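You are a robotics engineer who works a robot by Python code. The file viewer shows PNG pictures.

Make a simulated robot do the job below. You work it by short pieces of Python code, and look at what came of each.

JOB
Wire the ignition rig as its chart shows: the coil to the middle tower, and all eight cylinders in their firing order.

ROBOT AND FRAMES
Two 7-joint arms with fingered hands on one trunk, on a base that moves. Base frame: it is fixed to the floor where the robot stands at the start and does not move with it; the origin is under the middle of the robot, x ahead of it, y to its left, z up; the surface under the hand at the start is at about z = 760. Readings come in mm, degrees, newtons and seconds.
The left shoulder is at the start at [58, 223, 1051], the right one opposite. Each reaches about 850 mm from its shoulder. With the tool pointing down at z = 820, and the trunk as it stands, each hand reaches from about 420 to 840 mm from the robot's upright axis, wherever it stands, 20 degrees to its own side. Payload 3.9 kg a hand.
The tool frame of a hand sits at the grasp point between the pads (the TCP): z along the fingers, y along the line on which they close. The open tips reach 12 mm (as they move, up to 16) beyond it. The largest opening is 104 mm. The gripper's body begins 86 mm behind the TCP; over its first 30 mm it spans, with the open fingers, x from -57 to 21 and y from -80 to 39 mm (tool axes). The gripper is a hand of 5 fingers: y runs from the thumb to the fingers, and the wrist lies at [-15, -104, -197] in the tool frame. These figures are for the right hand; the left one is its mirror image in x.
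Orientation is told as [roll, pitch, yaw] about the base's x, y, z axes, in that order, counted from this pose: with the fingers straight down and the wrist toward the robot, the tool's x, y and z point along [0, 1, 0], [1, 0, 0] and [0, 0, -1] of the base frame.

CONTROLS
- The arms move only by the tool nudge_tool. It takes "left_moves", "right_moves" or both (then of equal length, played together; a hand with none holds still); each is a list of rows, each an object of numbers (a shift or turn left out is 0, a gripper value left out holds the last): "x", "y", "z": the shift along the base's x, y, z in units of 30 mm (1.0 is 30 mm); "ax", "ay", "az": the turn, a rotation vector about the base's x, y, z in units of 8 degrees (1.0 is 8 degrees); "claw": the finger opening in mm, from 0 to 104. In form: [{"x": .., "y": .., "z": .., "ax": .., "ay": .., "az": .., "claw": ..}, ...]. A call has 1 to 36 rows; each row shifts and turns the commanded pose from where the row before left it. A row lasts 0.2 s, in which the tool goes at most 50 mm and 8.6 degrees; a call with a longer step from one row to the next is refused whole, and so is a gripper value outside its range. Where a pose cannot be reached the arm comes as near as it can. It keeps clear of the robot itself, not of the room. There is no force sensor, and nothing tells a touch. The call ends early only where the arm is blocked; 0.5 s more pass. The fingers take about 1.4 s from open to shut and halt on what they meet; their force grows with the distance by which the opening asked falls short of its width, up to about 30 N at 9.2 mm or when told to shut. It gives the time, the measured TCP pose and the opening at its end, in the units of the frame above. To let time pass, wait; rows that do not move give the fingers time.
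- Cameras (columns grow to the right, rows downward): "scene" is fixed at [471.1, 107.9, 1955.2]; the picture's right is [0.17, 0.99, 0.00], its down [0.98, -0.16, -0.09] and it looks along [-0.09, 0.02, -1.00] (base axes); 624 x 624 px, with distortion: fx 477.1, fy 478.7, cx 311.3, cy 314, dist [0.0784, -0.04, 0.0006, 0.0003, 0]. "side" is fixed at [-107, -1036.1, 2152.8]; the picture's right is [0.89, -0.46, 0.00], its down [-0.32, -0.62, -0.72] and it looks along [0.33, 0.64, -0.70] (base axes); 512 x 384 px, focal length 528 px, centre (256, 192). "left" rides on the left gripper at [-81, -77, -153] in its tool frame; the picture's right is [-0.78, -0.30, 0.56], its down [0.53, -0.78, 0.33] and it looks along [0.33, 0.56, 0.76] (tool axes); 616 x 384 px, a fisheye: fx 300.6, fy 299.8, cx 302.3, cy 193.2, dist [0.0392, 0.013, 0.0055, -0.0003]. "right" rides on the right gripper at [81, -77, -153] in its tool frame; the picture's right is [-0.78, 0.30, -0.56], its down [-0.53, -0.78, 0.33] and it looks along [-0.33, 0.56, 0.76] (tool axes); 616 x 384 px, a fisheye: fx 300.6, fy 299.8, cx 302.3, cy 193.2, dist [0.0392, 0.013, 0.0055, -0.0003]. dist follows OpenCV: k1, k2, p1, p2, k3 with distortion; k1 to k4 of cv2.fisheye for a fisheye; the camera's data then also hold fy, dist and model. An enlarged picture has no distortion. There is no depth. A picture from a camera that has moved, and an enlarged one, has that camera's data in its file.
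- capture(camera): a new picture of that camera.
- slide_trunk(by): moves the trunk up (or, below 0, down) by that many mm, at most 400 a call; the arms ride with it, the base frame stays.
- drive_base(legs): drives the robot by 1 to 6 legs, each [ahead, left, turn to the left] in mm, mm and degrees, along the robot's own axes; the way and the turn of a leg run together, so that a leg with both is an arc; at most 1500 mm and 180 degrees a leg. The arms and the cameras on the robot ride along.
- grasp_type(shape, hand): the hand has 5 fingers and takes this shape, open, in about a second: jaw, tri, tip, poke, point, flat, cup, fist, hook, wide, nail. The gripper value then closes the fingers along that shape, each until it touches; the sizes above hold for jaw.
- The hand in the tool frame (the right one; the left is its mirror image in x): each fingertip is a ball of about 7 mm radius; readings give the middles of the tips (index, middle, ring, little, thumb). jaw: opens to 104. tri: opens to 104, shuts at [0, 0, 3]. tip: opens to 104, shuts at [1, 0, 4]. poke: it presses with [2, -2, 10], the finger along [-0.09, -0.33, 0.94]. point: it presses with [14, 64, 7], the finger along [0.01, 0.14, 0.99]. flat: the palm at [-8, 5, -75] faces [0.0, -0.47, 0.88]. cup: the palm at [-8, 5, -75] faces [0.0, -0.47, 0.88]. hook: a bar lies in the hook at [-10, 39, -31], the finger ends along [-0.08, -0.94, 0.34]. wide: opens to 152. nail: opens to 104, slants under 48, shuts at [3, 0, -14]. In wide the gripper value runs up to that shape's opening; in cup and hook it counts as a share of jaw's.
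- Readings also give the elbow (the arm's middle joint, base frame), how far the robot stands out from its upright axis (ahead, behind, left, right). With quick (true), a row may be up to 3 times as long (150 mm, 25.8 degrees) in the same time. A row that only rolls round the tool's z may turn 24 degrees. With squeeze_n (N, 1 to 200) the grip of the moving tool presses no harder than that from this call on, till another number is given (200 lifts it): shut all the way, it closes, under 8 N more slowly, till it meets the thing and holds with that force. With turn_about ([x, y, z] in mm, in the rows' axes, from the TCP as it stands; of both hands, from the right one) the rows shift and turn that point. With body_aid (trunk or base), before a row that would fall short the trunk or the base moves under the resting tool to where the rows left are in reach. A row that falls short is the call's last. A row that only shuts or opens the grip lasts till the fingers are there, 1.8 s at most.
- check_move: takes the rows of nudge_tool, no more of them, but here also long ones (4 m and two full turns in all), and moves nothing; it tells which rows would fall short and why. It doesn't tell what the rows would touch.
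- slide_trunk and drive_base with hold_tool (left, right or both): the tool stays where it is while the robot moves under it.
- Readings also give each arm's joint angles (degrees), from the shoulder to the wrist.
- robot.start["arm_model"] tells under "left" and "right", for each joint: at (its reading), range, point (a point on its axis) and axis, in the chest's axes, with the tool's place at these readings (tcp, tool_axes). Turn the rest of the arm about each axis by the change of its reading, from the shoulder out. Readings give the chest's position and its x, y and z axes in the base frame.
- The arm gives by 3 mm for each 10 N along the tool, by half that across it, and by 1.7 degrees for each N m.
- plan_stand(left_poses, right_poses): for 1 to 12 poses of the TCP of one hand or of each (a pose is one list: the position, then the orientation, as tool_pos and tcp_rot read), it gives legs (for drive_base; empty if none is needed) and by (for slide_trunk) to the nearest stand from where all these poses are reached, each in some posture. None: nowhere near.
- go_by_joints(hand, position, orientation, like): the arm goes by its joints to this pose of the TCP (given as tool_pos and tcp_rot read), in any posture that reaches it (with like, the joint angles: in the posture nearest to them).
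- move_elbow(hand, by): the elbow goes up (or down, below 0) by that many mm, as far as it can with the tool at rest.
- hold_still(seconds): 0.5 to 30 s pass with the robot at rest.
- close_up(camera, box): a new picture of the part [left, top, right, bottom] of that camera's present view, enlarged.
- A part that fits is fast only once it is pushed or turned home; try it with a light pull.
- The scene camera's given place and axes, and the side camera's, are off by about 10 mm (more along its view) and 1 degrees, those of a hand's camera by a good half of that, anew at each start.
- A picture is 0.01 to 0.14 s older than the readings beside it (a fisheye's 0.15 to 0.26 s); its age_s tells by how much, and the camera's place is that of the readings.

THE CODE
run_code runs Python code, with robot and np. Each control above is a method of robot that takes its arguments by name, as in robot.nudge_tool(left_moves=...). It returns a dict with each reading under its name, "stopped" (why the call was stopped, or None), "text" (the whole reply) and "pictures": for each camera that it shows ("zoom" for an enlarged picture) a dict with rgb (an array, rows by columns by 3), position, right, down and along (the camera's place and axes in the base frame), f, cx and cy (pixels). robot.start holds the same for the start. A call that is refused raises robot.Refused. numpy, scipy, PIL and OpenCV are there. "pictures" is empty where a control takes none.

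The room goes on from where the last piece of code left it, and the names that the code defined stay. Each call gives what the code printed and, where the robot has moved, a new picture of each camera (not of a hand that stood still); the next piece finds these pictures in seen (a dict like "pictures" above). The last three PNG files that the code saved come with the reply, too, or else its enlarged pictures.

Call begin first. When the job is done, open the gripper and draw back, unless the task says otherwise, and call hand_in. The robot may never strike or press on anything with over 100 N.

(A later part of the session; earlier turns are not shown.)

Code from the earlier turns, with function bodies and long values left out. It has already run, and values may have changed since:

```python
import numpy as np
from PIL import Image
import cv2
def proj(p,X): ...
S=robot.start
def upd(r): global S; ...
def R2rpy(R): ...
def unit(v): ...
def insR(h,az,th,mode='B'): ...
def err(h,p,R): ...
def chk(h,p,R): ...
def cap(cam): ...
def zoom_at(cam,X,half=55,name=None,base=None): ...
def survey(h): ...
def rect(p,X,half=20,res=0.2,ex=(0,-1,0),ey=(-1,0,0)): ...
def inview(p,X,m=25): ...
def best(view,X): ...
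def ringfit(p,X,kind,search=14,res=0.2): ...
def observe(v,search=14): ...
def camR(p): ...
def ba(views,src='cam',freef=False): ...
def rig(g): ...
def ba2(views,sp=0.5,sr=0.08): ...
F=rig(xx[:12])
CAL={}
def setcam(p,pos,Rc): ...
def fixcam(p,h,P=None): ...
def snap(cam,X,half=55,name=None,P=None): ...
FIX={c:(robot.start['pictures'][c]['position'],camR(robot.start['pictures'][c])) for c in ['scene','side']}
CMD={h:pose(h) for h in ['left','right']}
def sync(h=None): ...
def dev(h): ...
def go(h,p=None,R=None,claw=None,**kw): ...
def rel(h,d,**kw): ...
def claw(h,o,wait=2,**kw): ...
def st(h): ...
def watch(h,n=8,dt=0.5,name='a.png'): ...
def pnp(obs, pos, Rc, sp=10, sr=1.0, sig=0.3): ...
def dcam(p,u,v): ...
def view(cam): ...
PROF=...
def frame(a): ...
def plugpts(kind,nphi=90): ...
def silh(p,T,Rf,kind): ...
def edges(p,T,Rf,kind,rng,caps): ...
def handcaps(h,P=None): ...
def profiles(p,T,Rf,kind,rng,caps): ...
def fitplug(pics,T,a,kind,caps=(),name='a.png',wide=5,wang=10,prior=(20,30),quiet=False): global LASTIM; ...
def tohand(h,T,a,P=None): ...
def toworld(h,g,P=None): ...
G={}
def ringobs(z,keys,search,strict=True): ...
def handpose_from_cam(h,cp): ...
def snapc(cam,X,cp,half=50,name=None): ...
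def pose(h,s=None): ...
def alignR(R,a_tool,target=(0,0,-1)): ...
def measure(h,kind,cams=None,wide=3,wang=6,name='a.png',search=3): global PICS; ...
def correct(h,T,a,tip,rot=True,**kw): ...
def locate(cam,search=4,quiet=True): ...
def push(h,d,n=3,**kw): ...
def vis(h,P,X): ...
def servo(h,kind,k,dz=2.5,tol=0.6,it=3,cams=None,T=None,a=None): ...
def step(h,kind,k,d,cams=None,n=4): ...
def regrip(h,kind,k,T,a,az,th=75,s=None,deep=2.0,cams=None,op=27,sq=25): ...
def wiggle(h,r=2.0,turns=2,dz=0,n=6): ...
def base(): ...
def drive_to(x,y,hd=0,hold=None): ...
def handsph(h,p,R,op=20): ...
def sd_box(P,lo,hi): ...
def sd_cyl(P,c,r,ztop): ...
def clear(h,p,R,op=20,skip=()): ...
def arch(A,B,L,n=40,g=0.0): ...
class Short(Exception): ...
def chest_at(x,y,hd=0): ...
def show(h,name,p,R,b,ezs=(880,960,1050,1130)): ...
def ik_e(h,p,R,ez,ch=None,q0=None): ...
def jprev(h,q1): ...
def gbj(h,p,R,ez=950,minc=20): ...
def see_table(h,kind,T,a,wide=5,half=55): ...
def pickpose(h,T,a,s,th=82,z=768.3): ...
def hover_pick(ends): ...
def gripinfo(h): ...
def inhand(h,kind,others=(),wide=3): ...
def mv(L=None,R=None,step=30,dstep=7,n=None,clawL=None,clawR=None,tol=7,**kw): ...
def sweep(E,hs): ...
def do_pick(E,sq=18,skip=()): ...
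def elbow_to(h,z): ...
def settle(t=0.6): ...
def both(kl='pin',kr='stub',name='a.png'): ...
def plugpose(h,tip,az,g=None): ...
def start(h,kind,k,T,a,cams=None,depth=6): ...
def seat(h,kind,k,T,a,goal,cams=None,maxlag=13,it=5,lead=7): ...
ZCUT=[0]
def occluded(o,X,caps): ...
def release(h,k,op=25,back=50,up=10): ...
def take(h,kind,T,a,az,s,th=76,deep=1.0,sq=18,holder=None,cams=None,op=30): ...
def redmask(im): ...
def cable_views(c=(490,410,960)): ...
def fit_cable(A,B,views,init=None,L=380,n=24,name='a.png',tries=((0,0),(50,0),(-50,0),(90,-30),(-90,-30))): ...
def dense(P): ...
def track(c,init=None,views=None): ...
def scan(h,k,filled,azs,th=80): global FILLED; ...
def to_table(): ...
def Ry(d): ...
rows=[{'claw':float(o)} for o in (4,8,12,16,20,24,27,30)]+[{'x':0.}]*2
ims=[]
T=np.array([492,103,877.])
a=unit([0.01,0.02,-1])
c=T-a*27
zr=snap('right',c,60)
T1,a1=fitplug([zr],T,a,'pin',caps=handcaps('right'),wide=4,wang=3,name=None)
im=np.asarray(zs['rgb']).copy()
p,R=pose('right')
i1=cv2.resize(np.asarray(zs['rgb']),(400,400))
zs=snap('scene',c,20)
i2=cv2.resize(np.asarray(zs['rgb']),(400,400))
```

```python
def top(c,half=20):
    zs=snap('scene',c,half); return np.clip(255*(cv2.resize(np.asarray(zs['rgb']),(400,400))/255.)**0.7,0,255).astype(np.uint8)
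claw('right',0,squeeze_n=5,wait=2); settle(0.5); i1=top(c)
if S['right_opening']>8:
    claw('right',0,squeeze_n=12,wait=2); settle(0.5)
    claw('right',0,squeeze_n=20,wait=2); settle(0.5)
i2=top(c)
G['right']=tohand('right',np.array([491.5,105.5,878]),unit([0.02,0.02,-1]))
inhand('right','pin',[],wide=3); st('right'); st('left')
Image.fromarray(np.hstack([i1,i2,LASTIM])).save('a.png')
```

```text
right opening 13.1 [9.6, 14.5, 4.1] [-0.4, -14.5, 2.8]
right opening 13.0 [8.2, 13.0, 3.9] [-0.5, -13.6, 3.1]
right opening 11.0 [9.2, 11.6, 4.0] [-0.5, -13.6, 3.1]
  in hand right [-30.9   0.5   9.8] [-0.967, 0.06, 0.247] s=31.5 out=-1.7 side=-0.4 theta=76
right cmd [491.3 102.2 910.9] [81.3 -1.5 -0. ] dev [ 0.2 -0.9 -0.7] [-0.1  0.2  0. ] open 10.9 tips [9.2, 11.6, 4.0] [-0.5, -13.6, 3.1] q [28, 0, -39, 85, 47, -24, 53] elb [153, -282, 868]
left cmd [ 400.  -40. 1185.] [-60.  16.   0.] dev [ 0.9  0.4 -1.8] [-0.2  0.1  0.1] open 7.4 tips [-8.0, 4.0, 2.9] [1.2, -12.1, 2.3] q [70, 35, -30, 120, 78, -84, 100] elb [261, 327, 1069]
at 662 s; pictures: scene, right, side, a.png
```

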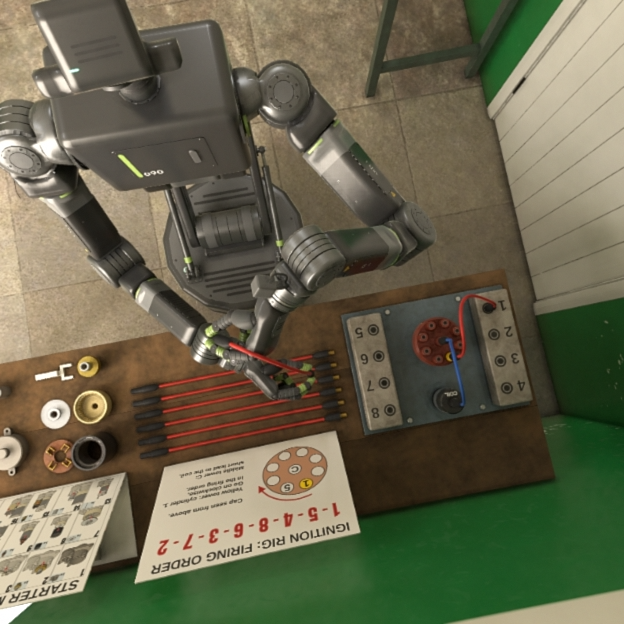

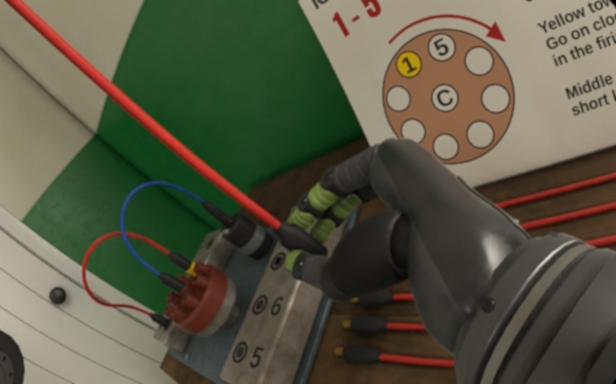

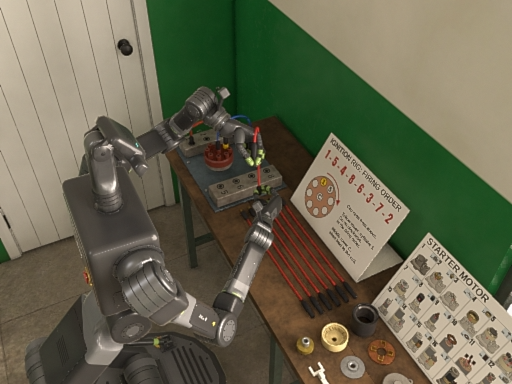

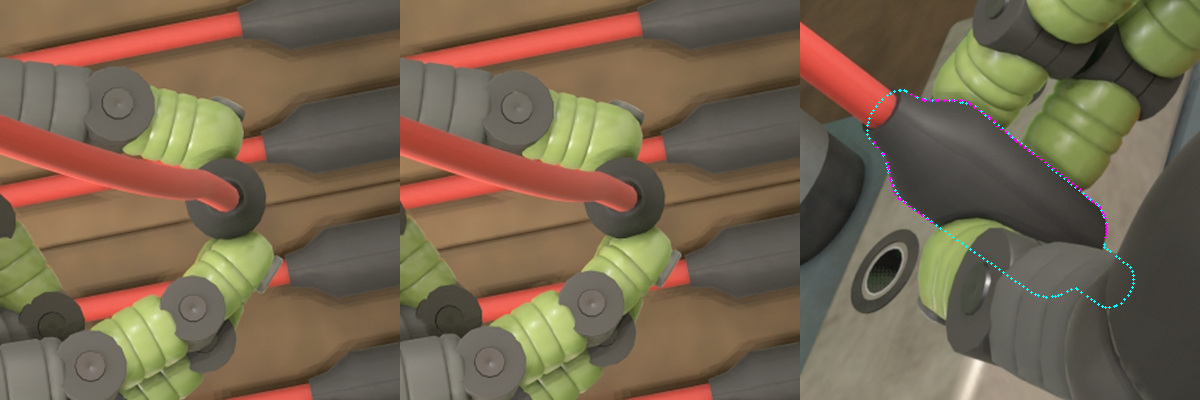

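```python
p,R=plugpose('right',F['t5']+[0,0,3],80); print(p,R2rpy(R),clear('right',p,R,op=12,skip=('t5',)),clear('right',p-[0,0,19],R,op=26,skip=('t5',)))
for b in [(-10,150),(-10,200),(-10,250)]:
    show('right','t5',p,R,b,ezs=(880,960))
    show('left','hold',p+[-91,-142,274],CMD['left'][1],b,ezs=(1000,1070))
scan('right','t5',[],range(-120,-70,10),th=78)
print(robot.start['arm_model']['left'])
```

```text
[515.1 395.5 905.8] [ 75.7   3.4 -10. ] [('C', 12.2), ('t1', 13.8), ('cabb', 18.4), ('cab1', 20.2)] [('C', 6.1), ('t4', 12.1), ('t8', 15.8), ('t1', 15.9)]
right t5 [28, -15, -38, 78, 6, -30, 82] e0 m8 el[158, 27, 880] | [55, 2, -79, 78, -13, -32, 152] e0 m20 el[275, -62, 960]
left hold [59, 20, -3, 117, 71, -109, 84] e0 m6 el[280, 484, 1000] | [67, 46, -27, 117, 87, -80, 89] e0 m27 el[231, 604, 1070]
right t5 [33, -1, -48, 86, 7, -31, 99] e0 m22 el[187, -2, 880] | [55, 10, -79, 86, -12, -32, 152] e0 m20 el[272, -61, 960]
left hold [60, 13, -8, 118, 64, -109, 87] e0 m6 el[292, 497, 1000] | [70, 39, -31, 118, 80, -81, 96] e0 m26 el[261, 621, 1070]
right t5 [32, 8, -48, 92, 12, -31, 99] e0 m26 el[186, -1, 880] | [54, 18, -77, 92, -10, -30, 150] e0 m22 el[261, -57, 960]
left hold [61, 6, -12, 117, 56, -109, 89] e0 m6 el[300, 503, 1000] | [72, 30, -35, 117, 73, -83, 101] e0 m27 el[288, 631, 1070]
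right t5 [] -120:C 2/cabb 8 | -110:C 7/cabb 13 | -100:C 11/cabb 17 | -90:t4 12/cabb 19 | -80:t4 12/cabb 20
{'at': [99.9, 38.58, -47.18, 112.07, 68.49, -115.27, 57.86], 'range': [[-66.0, 170.0], [-23.0, 147.0], [-147.0, 147.0], [2.0, 144.0], [-164.0, 164.0], [-115.0, 115.0], [-172.0, 172.0]], 'point': [[37.9, 153.8, 0.3], [37.9, 223.4, 0.3], [113.6, 284.6, 13.6], [296.8, 416.2, 59.7], [315.3, 349.4, 130.1], [319.2, 192.0, 262.4], [359.3, 192.0, 224.7]], 'axis': [[0.0, -1.0, 0.0003], [-0.1738, 0.0003, 0.9848], [-0.7698, -0.6237, -0.1357], [0.5449, -0.5315, -0.6485], [-0.0188, 0.7655, -0.6432], [-0.5802, -0.5323, -0.6165], [-0.7283, 0.0002, 0.6852]], 'slides': [False, False, False, False, False, False, False], 'tcp': [455.5, 176.9, 85.7], 'tool_axes': [[0.0, 1.0, -0.0003], [0.9856, 0.0001, 0.1693], [0.1693, -0.0003, -0.9856]]}
at 662 s; pictures: none, as the robot has not moved
```

```python
mv(L=(CMD['left'][0]+[5,-60,10],None),R=(CMD['right'][0]+[0,-80,30],None),step=12)
drive_to(-10,210)
st('left');st('right')
p,R=plugpose('right',F['t5']+[0,-45,25],84); print(clear('right',p,R,op=12))
d=p-CMD['right'][0]
mv(L=(CMD['left'][0]+[d[0],d[1]-20,d[2]],None),R=(p,R),step=10); settle()
ZCUT[0]=0
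T,a=measure('right','pin',['right','scene','side'],wide=3,wang=5); st('left'); st('right')
```

```text
base [ -7.9 208.2   0.2]
left cmd [ 417.1  185.5 1193.7] [-60.1  16.1   0.1] dev [-0. -0. -0.] [-0. -0. -0.] open 6.5 tips [-8.0, 4.0, 2.9] [1.2, -12.1, 2.3] q [76, 26, -37, 117, 71, -85, 106] elb [304, 564, 1082]
right cmd [503.  308.7 940. ] [81.2 -1.3 -0.1] dev [-0. -0. -0.] [-0. -0. -0.] open 10.9 tips [8.1, 13.3, 3.6] [-0.4, -12.6, 2.9] q [29, 12, -38, 96, 53, -28, 59] elb [170, -71, 874]
[('C', 50.1), ('t4', 50.6), ('cabb', 53.3), ('t5', 53.7)]
tip [513.4 352.4 895.8] axis [-0.05, -0.09, -0.995] n [(73, 77), (65, 105), (49, 83)] med 0.11 inl 0.81
  in hand [-33.2   0.6   9.4] [-0.988, 0.016, 0.156] hand-cmd [-0.5  0.7  2.6]
left cmd [ 429.3  207.4 1181.5] [-60.1  16.1   0.1] dev [0.1 0.4 1.5] [-0. -0. -0.] open 6.5 tips [-8.0, 4.0, 2.9] [1.2, -12.1, 2.3] q [73, 29, -35, 116, 73, -83, 101] elb [294, 579, 1072]
right cmd [515.2 350.6 927.8] [75.7  3.4 -6. ] dev [-0.9 -0.1  2.4] [-0.2 -0.3  0. ] open 10.9 tips [8.6, 11.9, 4.2] [-0.4, -12.6, 2.9] q [28, 2, -36, 94, 28, -38, 74] elb [170, -13, 865]
at 671 s; pictures: scene, right, left, side, a.png
```

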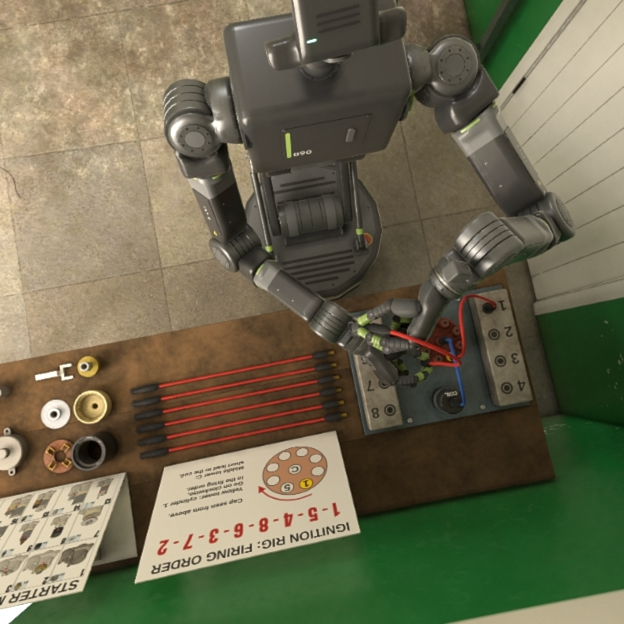

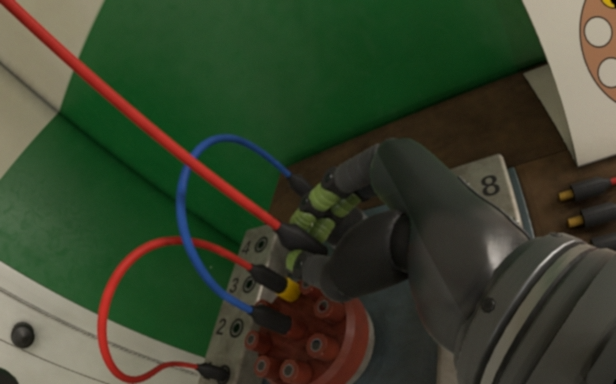

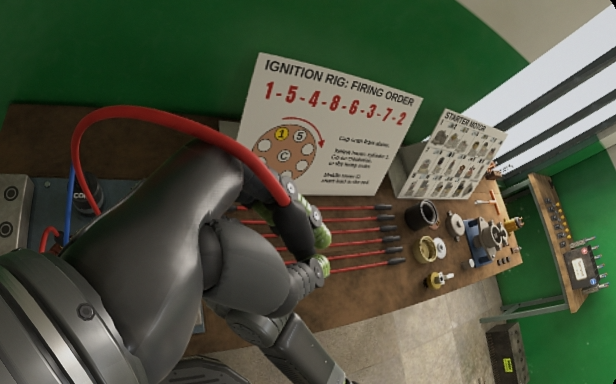

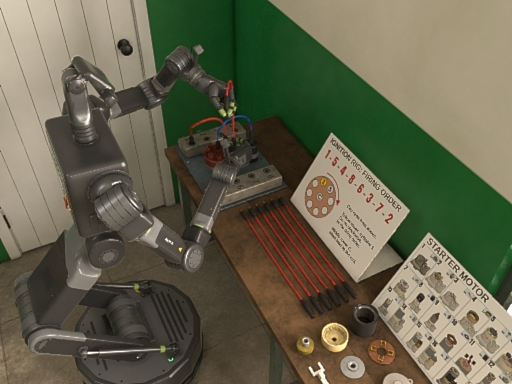

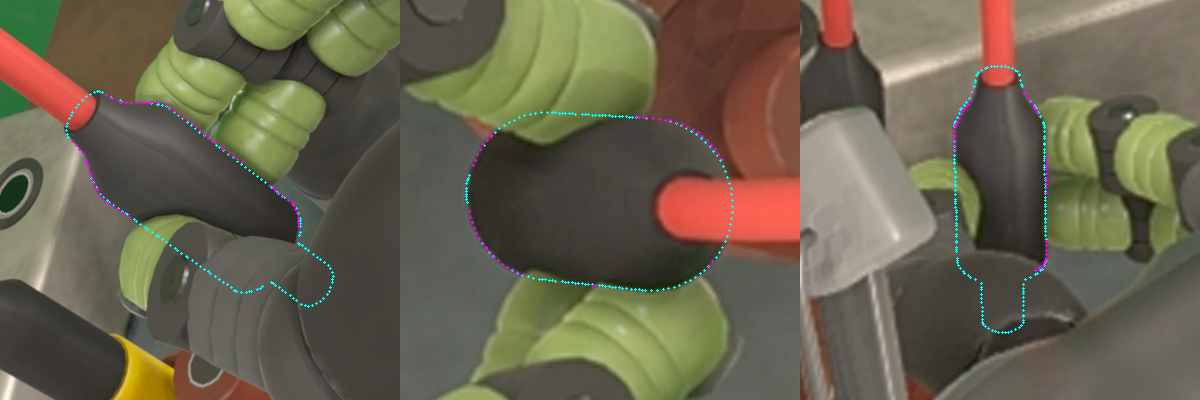

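```python
correct('right',T,a,F['t5']+[0,-30,15]); settle()
T,a=measure('right','pin',['right','scene','side'],wide=3,wang=5)
def overlay(cam,X,half,keys=None,name='b.png'):
    z=snap(cam,X,half); im=np.clip(255*(np.asarray(z['rgb'])/255.)**0.7,0,255).astype(np.uint8).copy()
    for k in keys or F:
        for t in np.arange(0,360,30):
            r=7 if k[0]=='w' else 4.3
            u=proj(z,F[k]+r*np.array([np.cos(np.radians(t)),np.sin(np.radians(t)),0]))[0]
            cv2.circle(im,(int(round(u[0])),int(round(u[1]))),1,(0,255,255),-1)
    if name: Image.fromarray(im).save(name)
    return im
overlay('scene',F['C']+[10,0,0],35);
```

```text
tip [513.2 368.9 885. ] axis [-0.023, 0.019, -1.0] n [(78, 80), (77, 107), (68, 99)] med 0.12 inl 0.88
  in hand [-32.5   0.    9.4] [-0.985, -0.001, 0.171] hand-cmd [-0.7  1.7  1.4]
at 675 s; pictures: scene, right, side, a.png, b.png
```

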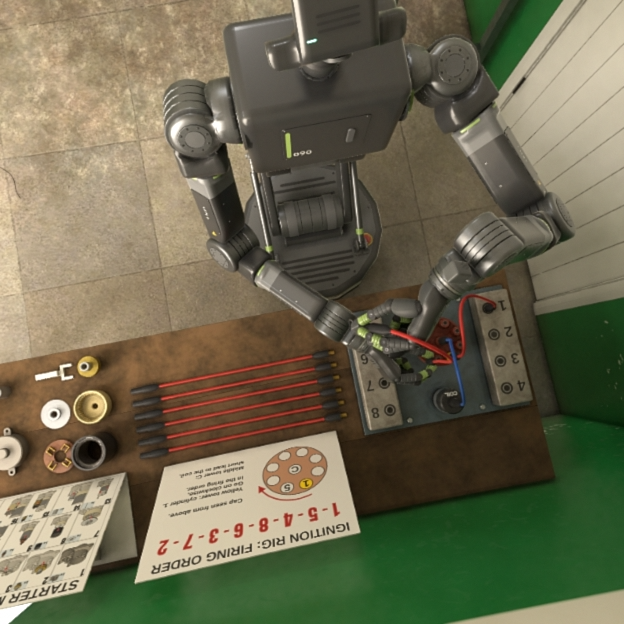

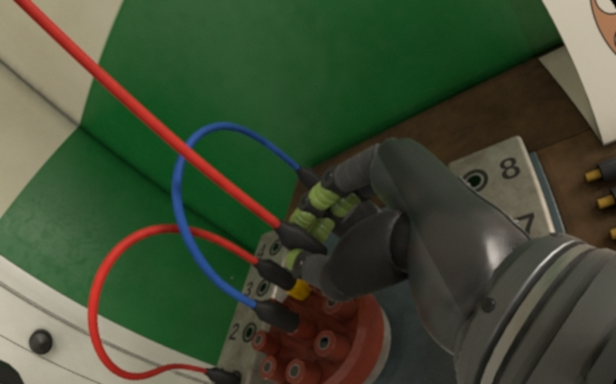

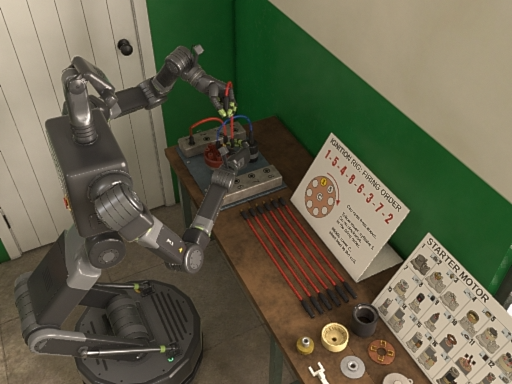

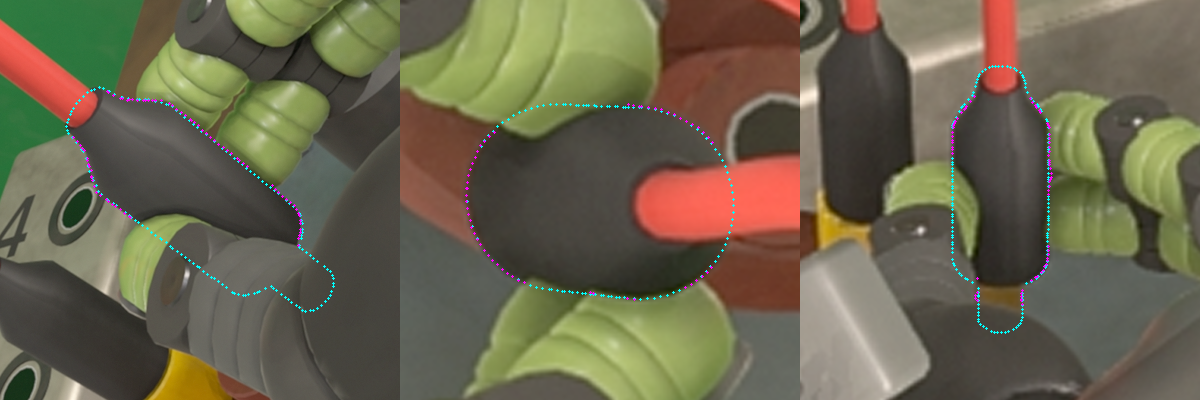

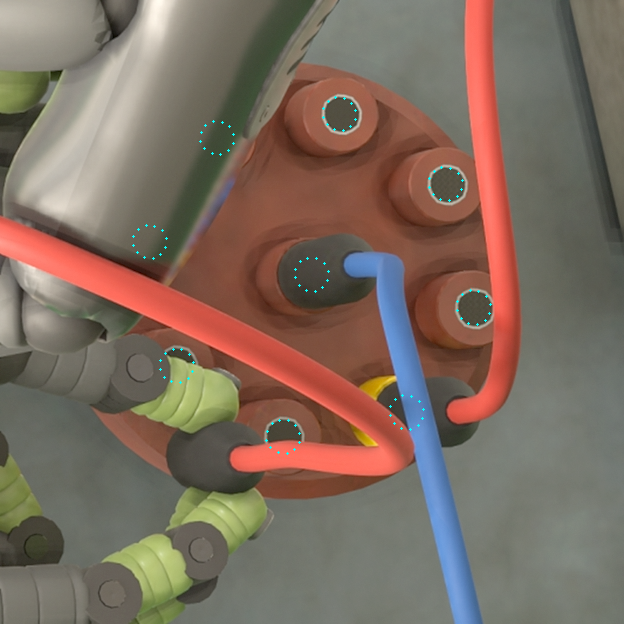

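```python
CS=['right','scene','side']
d=F['t5']+[0,0,7]-T
mv(L=(CMD['left'][0]+[0,d[1],-8],None),R=(CMD['right'][0]+d,None),step=5); settle()
ZCUT[0]=F['t5'][2]+0.5
T,a=measure('right','pin',CS,wide=3,wang=4,name='b.png')
T,a=start('right','pin','t5',T,a,cams=CS)
```

```text
tip [514.1 396.9 877.7] axis [-0.015, 0.016, -1.0] n [(78, 79), (79, 113), (62, 99)] med 0.14 inl 0.76
  in hand [-32.1   0.5   9.6] [-0.986, 0.008, 0.169] hand-cmd [-1.   0.8  1.5]
==> err [0.12, -0.63, 7.3] tilt 1.3
tip [514.6 397.  872.8] axis [-0.013, 0.001, -1.0] n [(76, 79), (77, 109), (75, 107)] med 0.13 inl 0.78
  in hand [-32.1   0.7   9.3] [-0.988, 0.011, 0.153] hand-cmd [-0.7  0.7  0.8]
==> err [0.56, -0.6, 2.35] tilt 0.7
tip [514.3 398.1 873.5] axis [-0.017, 0.002, -1.0] n [(77, 79), (78, 113), (65, 101)] med 0.13 inl 0.78
  in hand [-32.1   0.5   9.2] [-0.988, 0.007, 0.154] hand-cmd [-0.4  1.5  0.8]
==> err [0.28, 0.5, 3.08] tilt 1.0
tip [514.3 397.6 866.1] axis [-0.014, -0.002, -1.0] n [(76, 81), (72, 105), (71, 79)] med 0.11 inl 0.84
  in hand [-31.9   0.6   9. ] [-0.989, 0.01, 0.149] hand-cmd [-0.4  1.6  2.3]
>>> err [ 0.3  0.1 -4.3] lag [0.6 1.1 0.2] open 10.4
at 682 s; pictures: scene, right, left, side, b.png, a.png
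```

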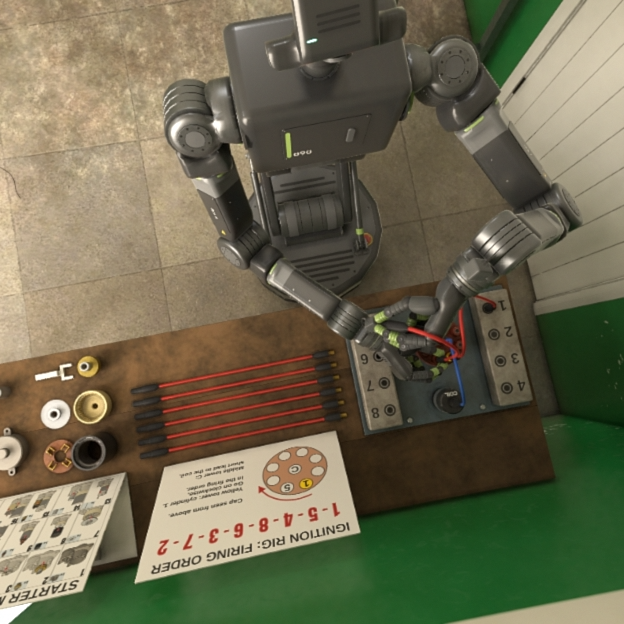

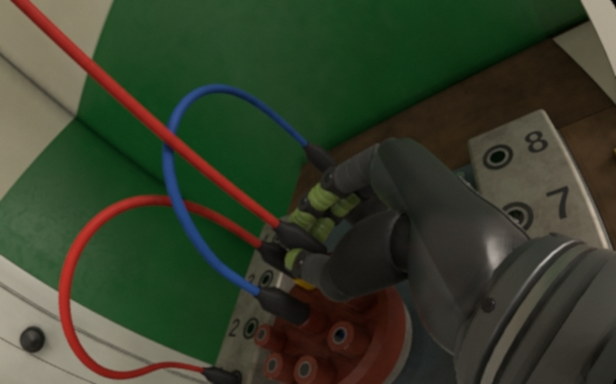

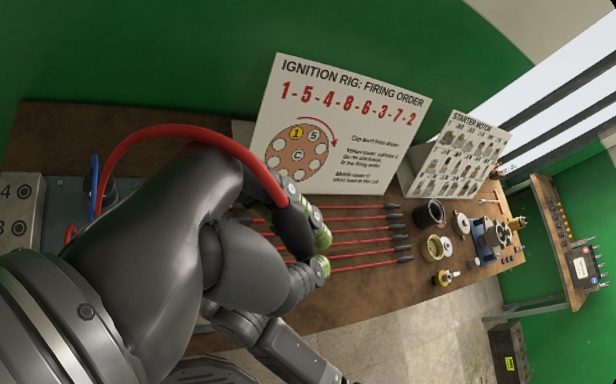

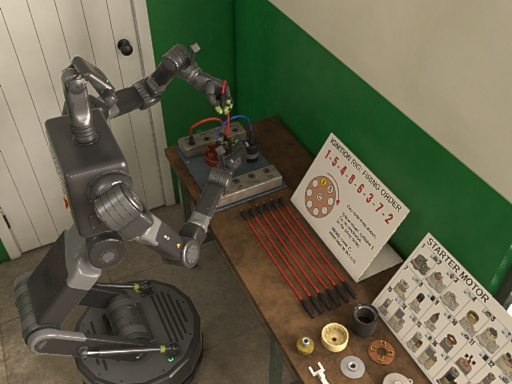

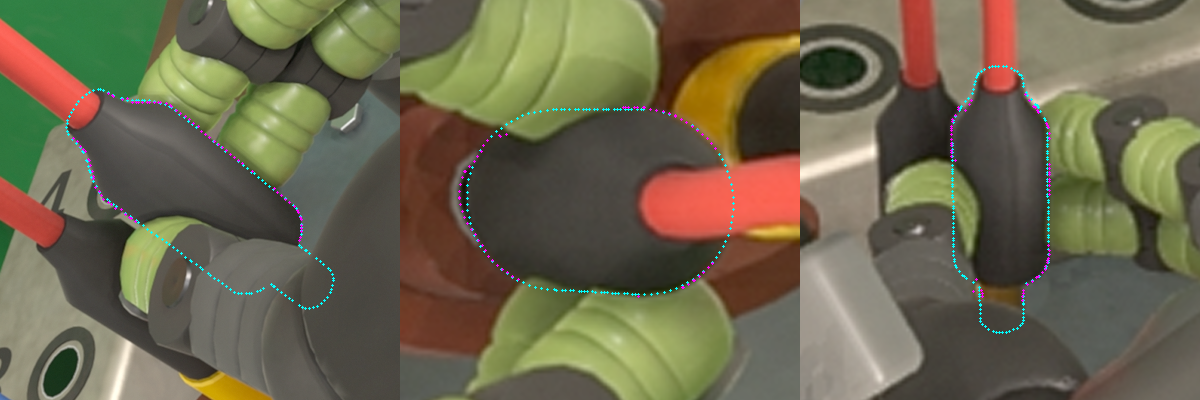

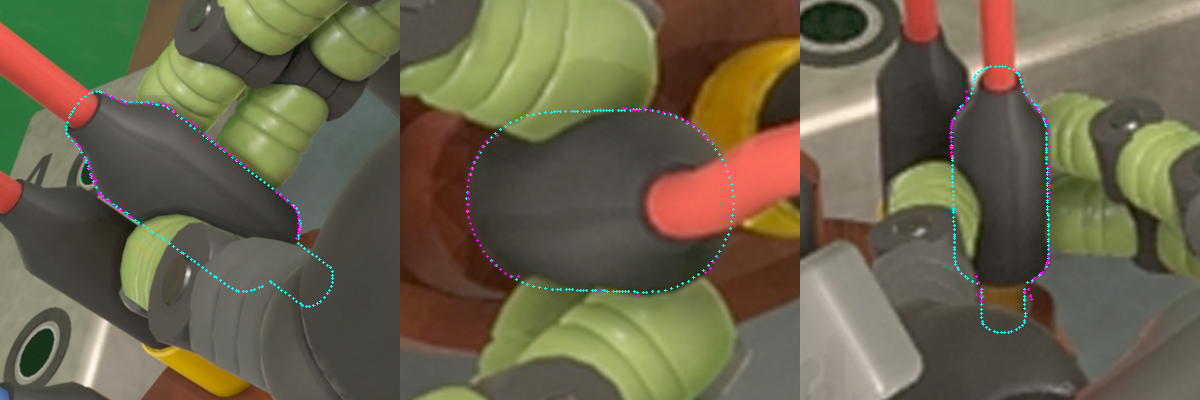

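```python
T,a=step('right','pin','t5',6,CS,n=5)
T,a=seat('right','pin','t5',T,a,15.6,cams=CS)
```

```text
tip [514.1 397.6 862.2] axis [-0.037, 0.016, -0.999] n [(78, 80), (69, 109), (64, 70)] med 0.13 inl 0.87
  in hand [-31.2  -0.1   9.4] [-0.987, -0.017, 0.162] hand-cmd [-0.   0.9  3.7]
>>> err [ 0.1  0.1 -8.3] lag [-0.3  0.5  3.2] open 10.3
tip [514.3 397.5 859. ] axis [-0.0, 0.011, -1.0] n [(80, 80), (68, 111), (52, 63)] med 0.11 inl 0.91
  in hand [-30.    1.2   8.9] [-0.989, 0.013, 0.151] hand-cmd [ 0.3  0.2 10.9]
>>> depth 11.4 xy [ 0.3 -0. ] lag [ 1.4 -0.1 10.7] open 10.2 s=30.5 out=0.7 side=1.8 theta=81
tip [514.2 397.4 856.3] axis [0.028, -0.019, -0.999] n [(73, 77), (76, 117), (48, 66)] med 0.12 inl 0.86
  in hand [-29.9   2.    7.8] [-0.991, 0.043, 0.123] hand-cmd [-0.5  0.8 10.9]
>>> depth 14.1 xy [ 0.2 -0.2] lag [-0.7 -0.1 10.6] open 11.2 s=30.3 out=0.5 side=1.7 theta=83
tip [514.6 397.1 854.6] axis [0.02, -0.011, -1.0] n [(64, 65), (35, 74), (41, 47)] med 0.11 inl 0.84
  in hand [-29.5   1.6   8.1] [-0.991, 0.036, 0.129] hand-cmd [-0.9  0.9 11.2]
>>> depth 15.8 xy [ 0.6 -0.5] lag [-0.6  0.9 11.9] open 10.9 s=29.9 out=0.6 side=1.5 theta=83
tip [515.4 398.2 854.6] axis [0.042, 0.012, -0.999] n [(61, 62), (25, 63), (36, 41)] med 0.14 inl 0.88
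  in hand [-31.4   2.4   9.6] [-0.984, 0.065, 0.168] hand-cmd [-0.7  1.3  2.5]
>>> rest depth 15.9 xy [1.4 0.7] s=32.2 out=0.6 side=1.4 theta=80
at 699 s; pictures: scene, right, side, b.png
```

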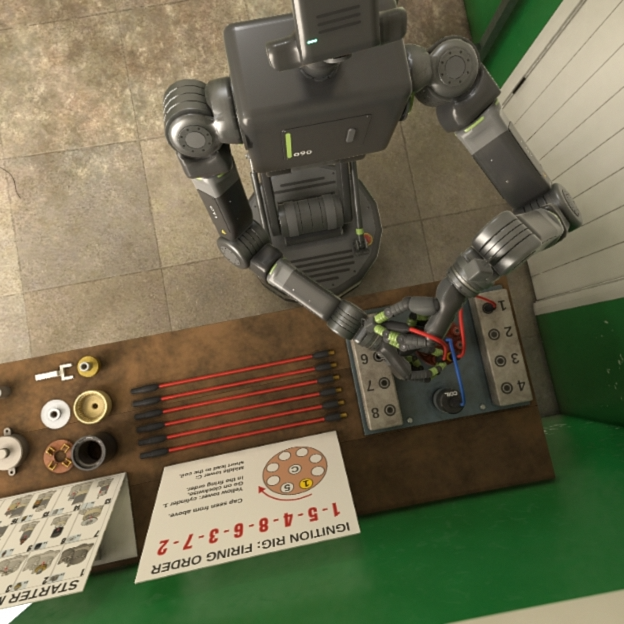

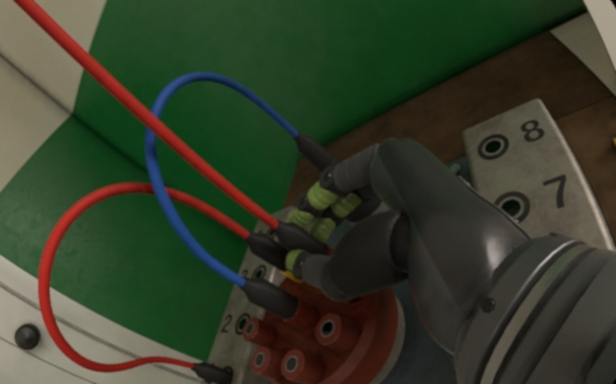

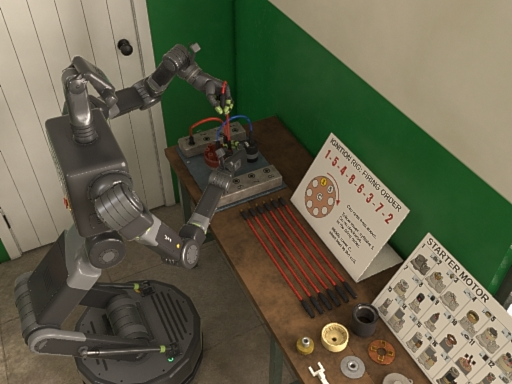

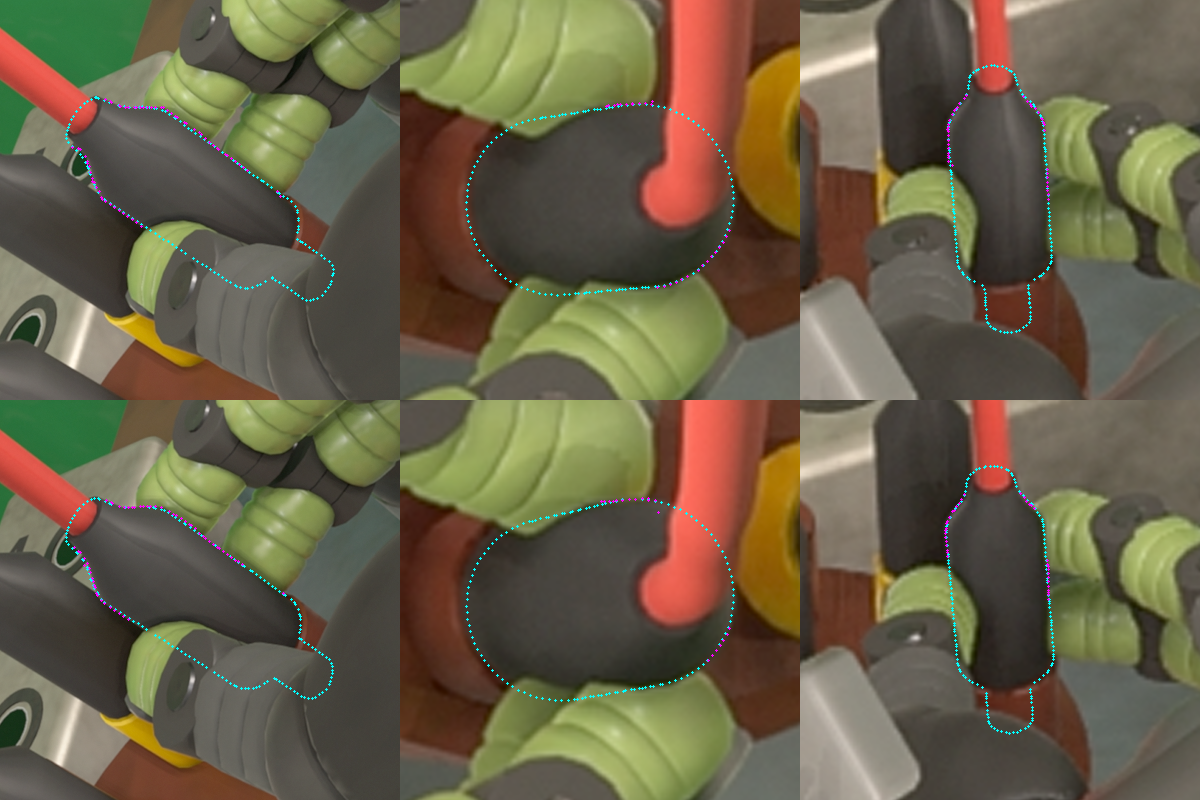

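```python
release('right','t5',op=25,back=55,up=8); settle()
T5,a5=fitplug([snapc('right',F['t5']+[0,0,15],locate('right',3),52),snap('side',F['t5']+[0,0,15],43)],F['t5']-[0,0,15.8],np.array([0,0,-1.]),'pin',caps=handcaps('right'),wide=2,wang=3,name='a.png'); print('depth',F['t5']-T5)
ZCUT[0]=0
print(G['left'],gripinfo('left'))
for z in (1100,1030,960):
  for az in (-90,-75):
    p,R=np.array([410,225,z]),insR('left',az,78); print(z,az,clear('left',p,R,op=8)); show('left','ho',p,R,(-8,208),ezs=(900,980,1060))
show('right','ho',[410,215,995],insR('right',90,72),(-8,208),ezs=(880,960))
show('right','w5',F['w5']+[0,-3,18],insR('right',90,72),(-8,208),ezs=(880,960))
```

```text
right opening 23.4 [9.1, 19.7, 4.1] [-0.6, -20.8, 3.2]
tip [514.5 397.7 855.5] axis [0.04, 0.038, -0.998] n [(97, 97), (85, 92)] med 0.14 inl 0.9
depth [-0.5 -0.1 14.9]
(array([ 9.4, -1.2,  9.3]), array([ 0.7, -0. ,  0.7])) s=10.6 out=-3.0 side=-0.0 theta=43
1100 -90 [('cab1', 93.2), ('cabb', 125.2), ('C', 176.2), ('t5', 182.9)]
left ho [31, 26, -18, 132, 54, -60, 82] e0 m12 el[169, 569, 900] | [43, 45, -37, 132, 51, -42, 100] e0 m12 el[180, 655, 980] | [62, 56, -61, 132, 40, -29, 122] e0 m12 el[190, 693, 1060]
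1100 -75 [('cab1', 102.5), ('cabb', 140.2), ('C', 183.9), ('t5', 194.9)]
left ho [31, 26, -27, 141, 26, -66, 104] e0 m3 el[170, 569, 900] | [46, 43, -45, 141, 21, -57, 127] e0 m3 el[193, 645, 980] | [65, 52, -67, 141, 13, -52, 147] e0 m3 el[209, 679, 1060]
1030 -90 [('cab1', 53.3), ('cabb', 96.0), ('C', 119.8), ('t5', 129.1)]
left ho [23, 34, -26, 129, 52, -43, 79] e0 m15 el[125, 608, 900] | [39, 50, -48, 129, 40, -28, 104] e0 m15 el[155, 673, 980] | [62, 57, -76, 129, 11, -20, 143] e0 m15 el[182, 698, 1060]
1030 -75 [('cab1', 84.1), ('cabb', 111.6), ('C', 130.4), ('t8', 138.2)]
left ho [23, 34, -35, 137, 16, -49, 110] e0 m7 el[123, 609, 900] | [41, 48, -57, 137, 3, -45, 138] e0 m7 el[166, 666, 980] | [66, 54, -84, 137, -9, -46, 162] e0 m7 el[201, 685, 1060]
960 -90 [('cab1', 41.1), ('t8', 69.5), ('t6', 78.1), ('cap', 82.1)]
left ho [17, 37, -32, 123, 53, -29, 72] e0 m21 el[97, 623, 900] | [37, 51, -59, 123, 21, -16, 117] e0 m11 el[145, 678, 980] | [59, 56, -86, 123, -25, -16, 172] e0 m0 el[182, 692, 1044]
960 -75 [('t8', 81.2), ('cab1', 82.8), ('t6', 83.7), ('cap', 90.0)]
left ho [17, 38, -41, 130, 4, -35, 117] e0 m14 el[91, 625, 900] | [40, 50, -69, 130, -18, -38, 154] e0 m14 el[155, 672, 980] | [59, 52, -90, 131, -27, -43, 172] e1 m0 el[193, 680, 1033]
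right ho [21, 27, -27, 127, 46, -50, 74] e0 m17 el[121, -155, 880] | [37, 44, -49, 127, 36, -34, 100] e0 m17 el[161, -231, 960]
right w5 [22, 28, -52, 104, 30, -18, 81] e0 m13 el[121, -155, 880] | [47, 37, -86, 104, -35, -19, 167] e0 m5 el[205, -193, 960]
at 704 s; pictures: scene, right, side, a.png
```

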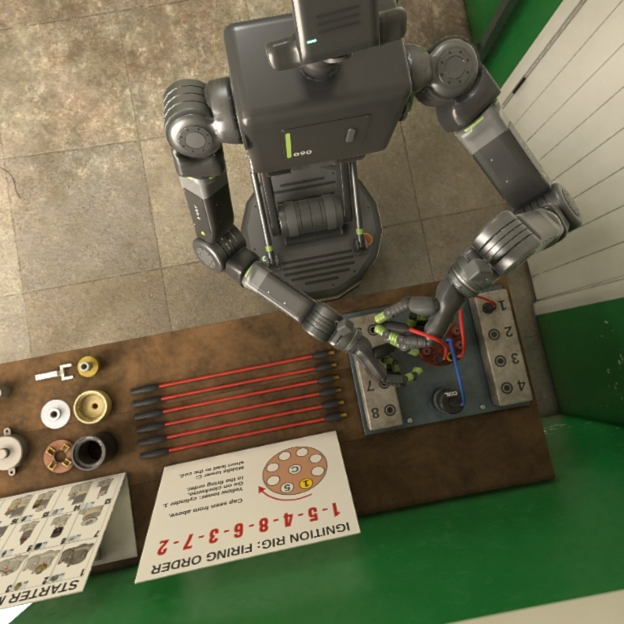

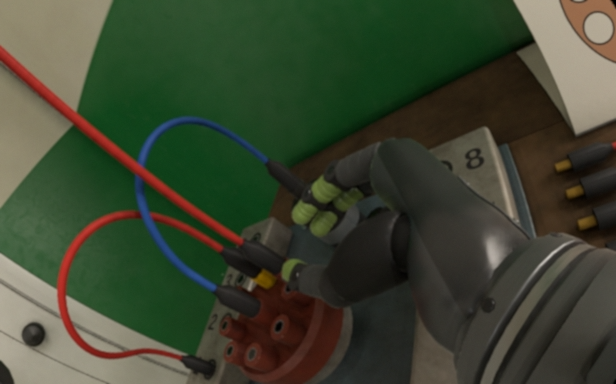

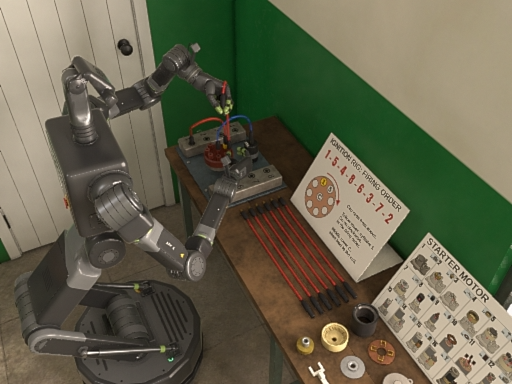

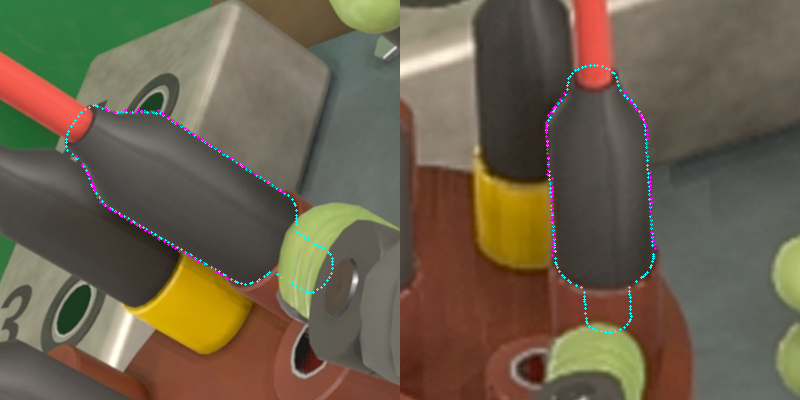

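```python
go('right',[540,300,905],insR('right',95,80),step=12); settle()
def depthcheck(keys,cams,name='a.png',lc=3):
    cps={c:(locate(c,lc) if c in CAL else FIX[c]) for c in cams}; rows=[]; out={}
    for k in keys:
        kind='stub' if k[0]=='w' else 'pin'; L=PROF[kind]['L']; ims=[]; ds=[]
        ZCUT[0]=F[k][2]+0.5
        for c in cams:
            p=snapc(c,F[k]+[0,0,15],cps[c],43 if c not in CAL else 52)
            caps=handcaps('left')+handcaps('right')
            T,a=fitplug([p],F[k]-[0,0,L+0.4],np.array([0,0,-1.]),kind,caps=caps,wide=2,wang=3,prior=(3,5),name=None,quiet=True); ims.append(LASTIM)
            B=T-a*(L+2); o=np.array(p['position']); d=B-o; t=((F[k]-o)[:2]@d[:2])/(d[:2]@d[:2]); Q=o+t*d
            ds.append((c,round(float(F[k][2]-(Q[2]-L-2)),1),'lat',round(float(np.linalg.norm((Q-F[k])[:2])),1),'tilt',round(float(np.degrees(np.arccos(-a[2]))),1)))
        print(k,ds); out[k]=ds; rows.append(np.vstack(ims))
    ZCUT[0]=0
    im=np.hstack(rows); 
    if im.shape[1]>1600: im=cv2.resize(im,None,fx=1600/im.shape[1],fy=1600/im.shape[1],interpolation=cv2.INTER_AREA)
    Image.fromarray(im).save(name); return out
depthcheck(['t5','C','t1'],['right','side']);
```

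```text
t5 [('right', 15.1, 'lat', 0.1, 'tilt', 6.5), ('side', 16.1, 'lat', 0.1, 'tilt', 1.2)]
C [('right', 16.8, 'lat', 0.1, 'tilt', 0.5), ('side', 17.3, 'lat', 0.3, 'tilt', 0.7)]
t1 [('right', 16.1, 'lat', 0.1, 'tilt', 0.8), ('side', 16.1, 'lat', 0.0, 'tilt', 0.3)]
at 706 s; pictures: scene, right, side, a.png
```

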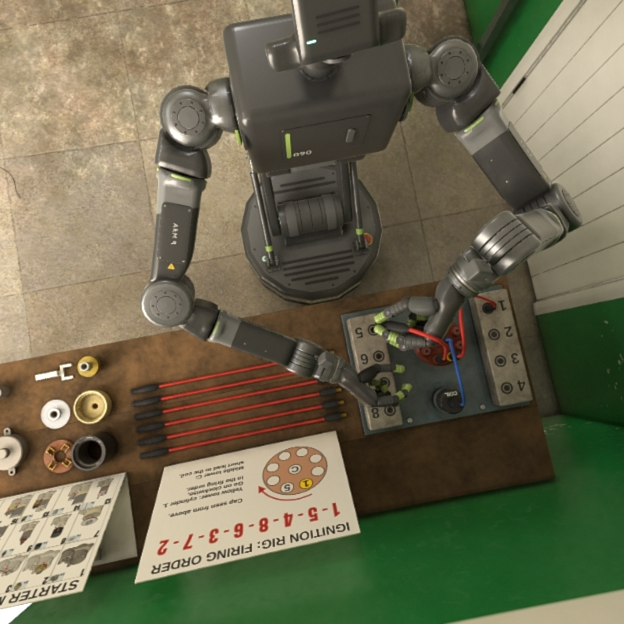

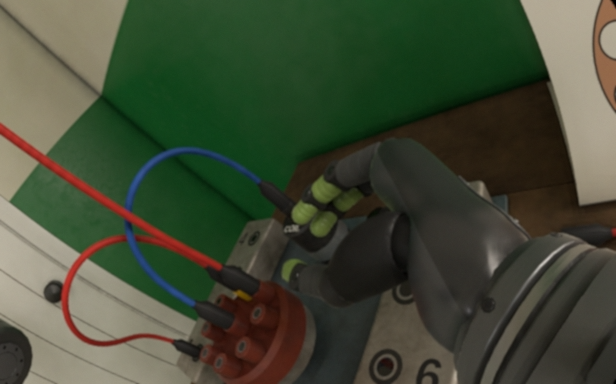

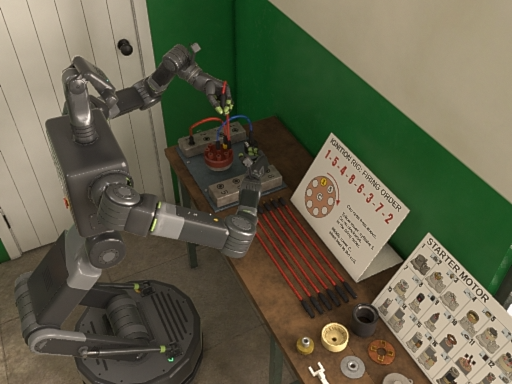

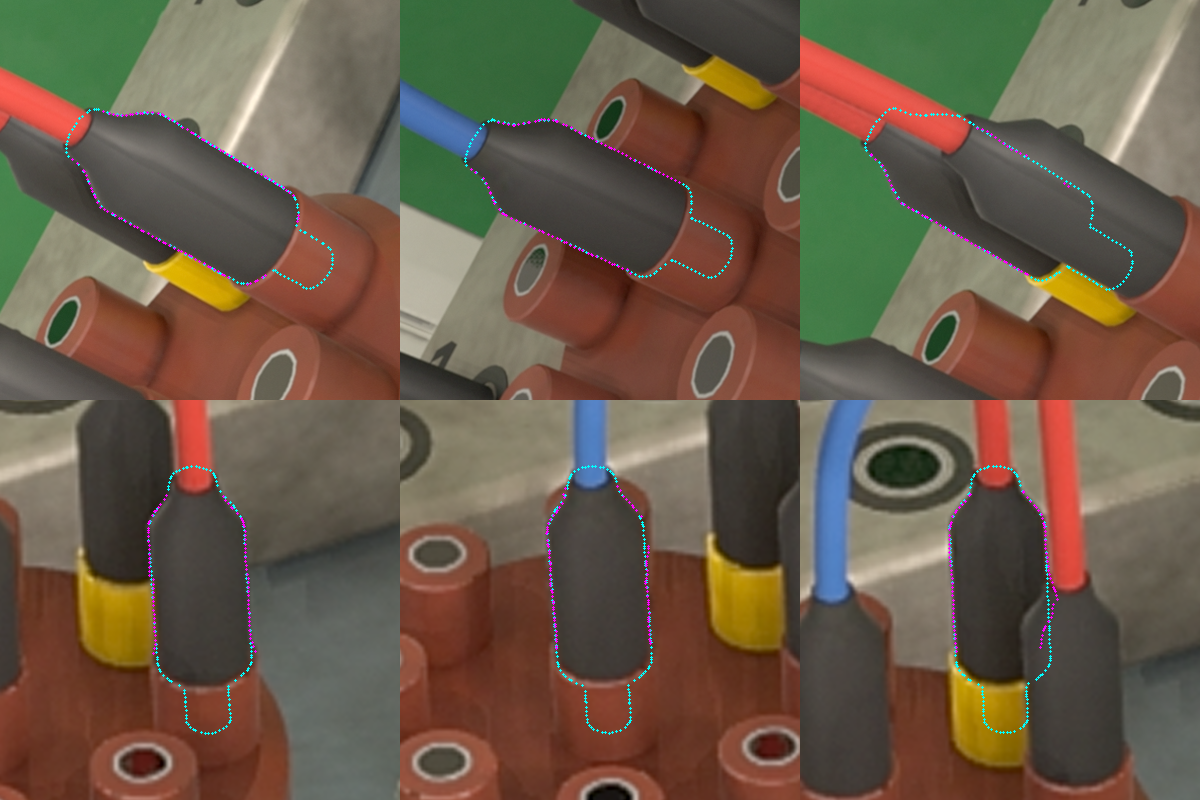

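```python
ZCUT[0]=F['t5'][2]+0.5
T=F['t5']-[0,0,15.7]; a=np.array([0,0,-1.])
def approach(h,kind,k,az,th=78,s=None,deep=1.0,op=24,sq=22,cams=None,depth=None):
    L=PROF[kind]['L']; s=s or L+18; T=F[k]-[0,0,depth if depth is not None else L+0.5]; a=np.array([0,0,-1.])
    R=insR(h,az,th); p=T+[0,0,s]-R@np.array([0,-1,3.6-deep]); d=-unit([R[0,2],R[1,2],0])
    go(h,p+d*35+[0,0,3],R,claw=op,step=12); settle()
    P=handpose_from_cam(h,locate(h,3)); e=P[0]-CMD[h][0]; print('hand-cmd',e)
    go(h,p-e*0.8,R,step=6); settle()
    P=handpose_from_cam(h,locate(h,3)); e=P[0]-p; print('at grip',e)
    if np.linalg.norm(e)>1.5: rel(h,-e*0.9,n=2); settle(); P=handpose_from_cam(h,locate(h,3)); print('at grip',P[0]-p)
    G[h]=tohand(h,T,a,P); claw(h,0,squeeze_n=sq,wait=1); settle(0.5)
    T,a=measure(h,kind,cams,wide=3,wang=4,name=None); print('>>> depth',round(-(T-F[k])[2],1),(T-F[k])[:2],gripinfo(h)); return T,a
T,a=approach('right','pin','t5',86,cams=CS)
T,a=seat('right','pin','t5',T,a,17.5,cams=CS,it=2,maxlag=12,lead=10)
```

```text
hand-cmd [-1.8  1.1  1.1]
at grip [0.5 0.8 1.3]
at grip [ 0.1 -0.1  0.4]
right opening 10.6 [8.7, 12.0, 3.9] [0.2, -13.9, 2.8]
tip [515.7 399.4 854.7] axis [0.047, 0.053, -0.998] n [(62, 62), (24, 62), (46, 51)] med 0.07 inl 0.89
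  in hand [-32.5   1.   10.8] [-0.965, 0.047, 0.258] hand-cmd [-1.3  2.1  2.3]
>>> depth 15.7 [1.6 1.8] s=33.3 out=-1.4 side=0.4 theta=75
tip [515.4 399.2 854.6] axis [-0.0, 0.032, -0.999] n [(67, 67), (24, 72), (50, 54)] med 0.12 inl 0.92
  in hand [-29.9  -1.6   9. ] [-0.974, -0.007, 0.225] hand-cmd [-1.2  0.8 11.4]
>>> depth 15.8 xy [1.4 1.6] lag [-0.2  0.7 10.5] open 11.2 s=30.4 out=-1.5 side=-0.4 theta=77
tip [515.5 399.2 854.4] axis [-0.012, 0.02, -1.0] n [(64, 64), (33, 81), (52, 56)] med 0.07 inl 0.86
  in hand [-28.5  -1.9   8.2] [-0.977, -0.021, 0.211] hand-cmd [-0.8 -0.3 12.8]
>>> depth 16.0 xy [1.5 1.7] lag [-0.4  0.1 11. ] open 11.5 s=28.8 out=-1.5 side=-0.3 theta=78
tip [514.9 398.5 854.6] axis [-0.021, 0.007, -1.0] n [(70, 70), (33, 85), (51, 56)] med 0.11 inl 0.86
  in hand [-30.2  -2.1   8.1] [-0.978, -0.021, 0.208] hand-cmd [-1.  -0.3  4.6]
>>> rest depth 15.9 xy [0.8 0.9] s=30.5 out=-1.9 side=-0.5 theta=78
at 728 s; pictures: scene, right, side, b.png
```

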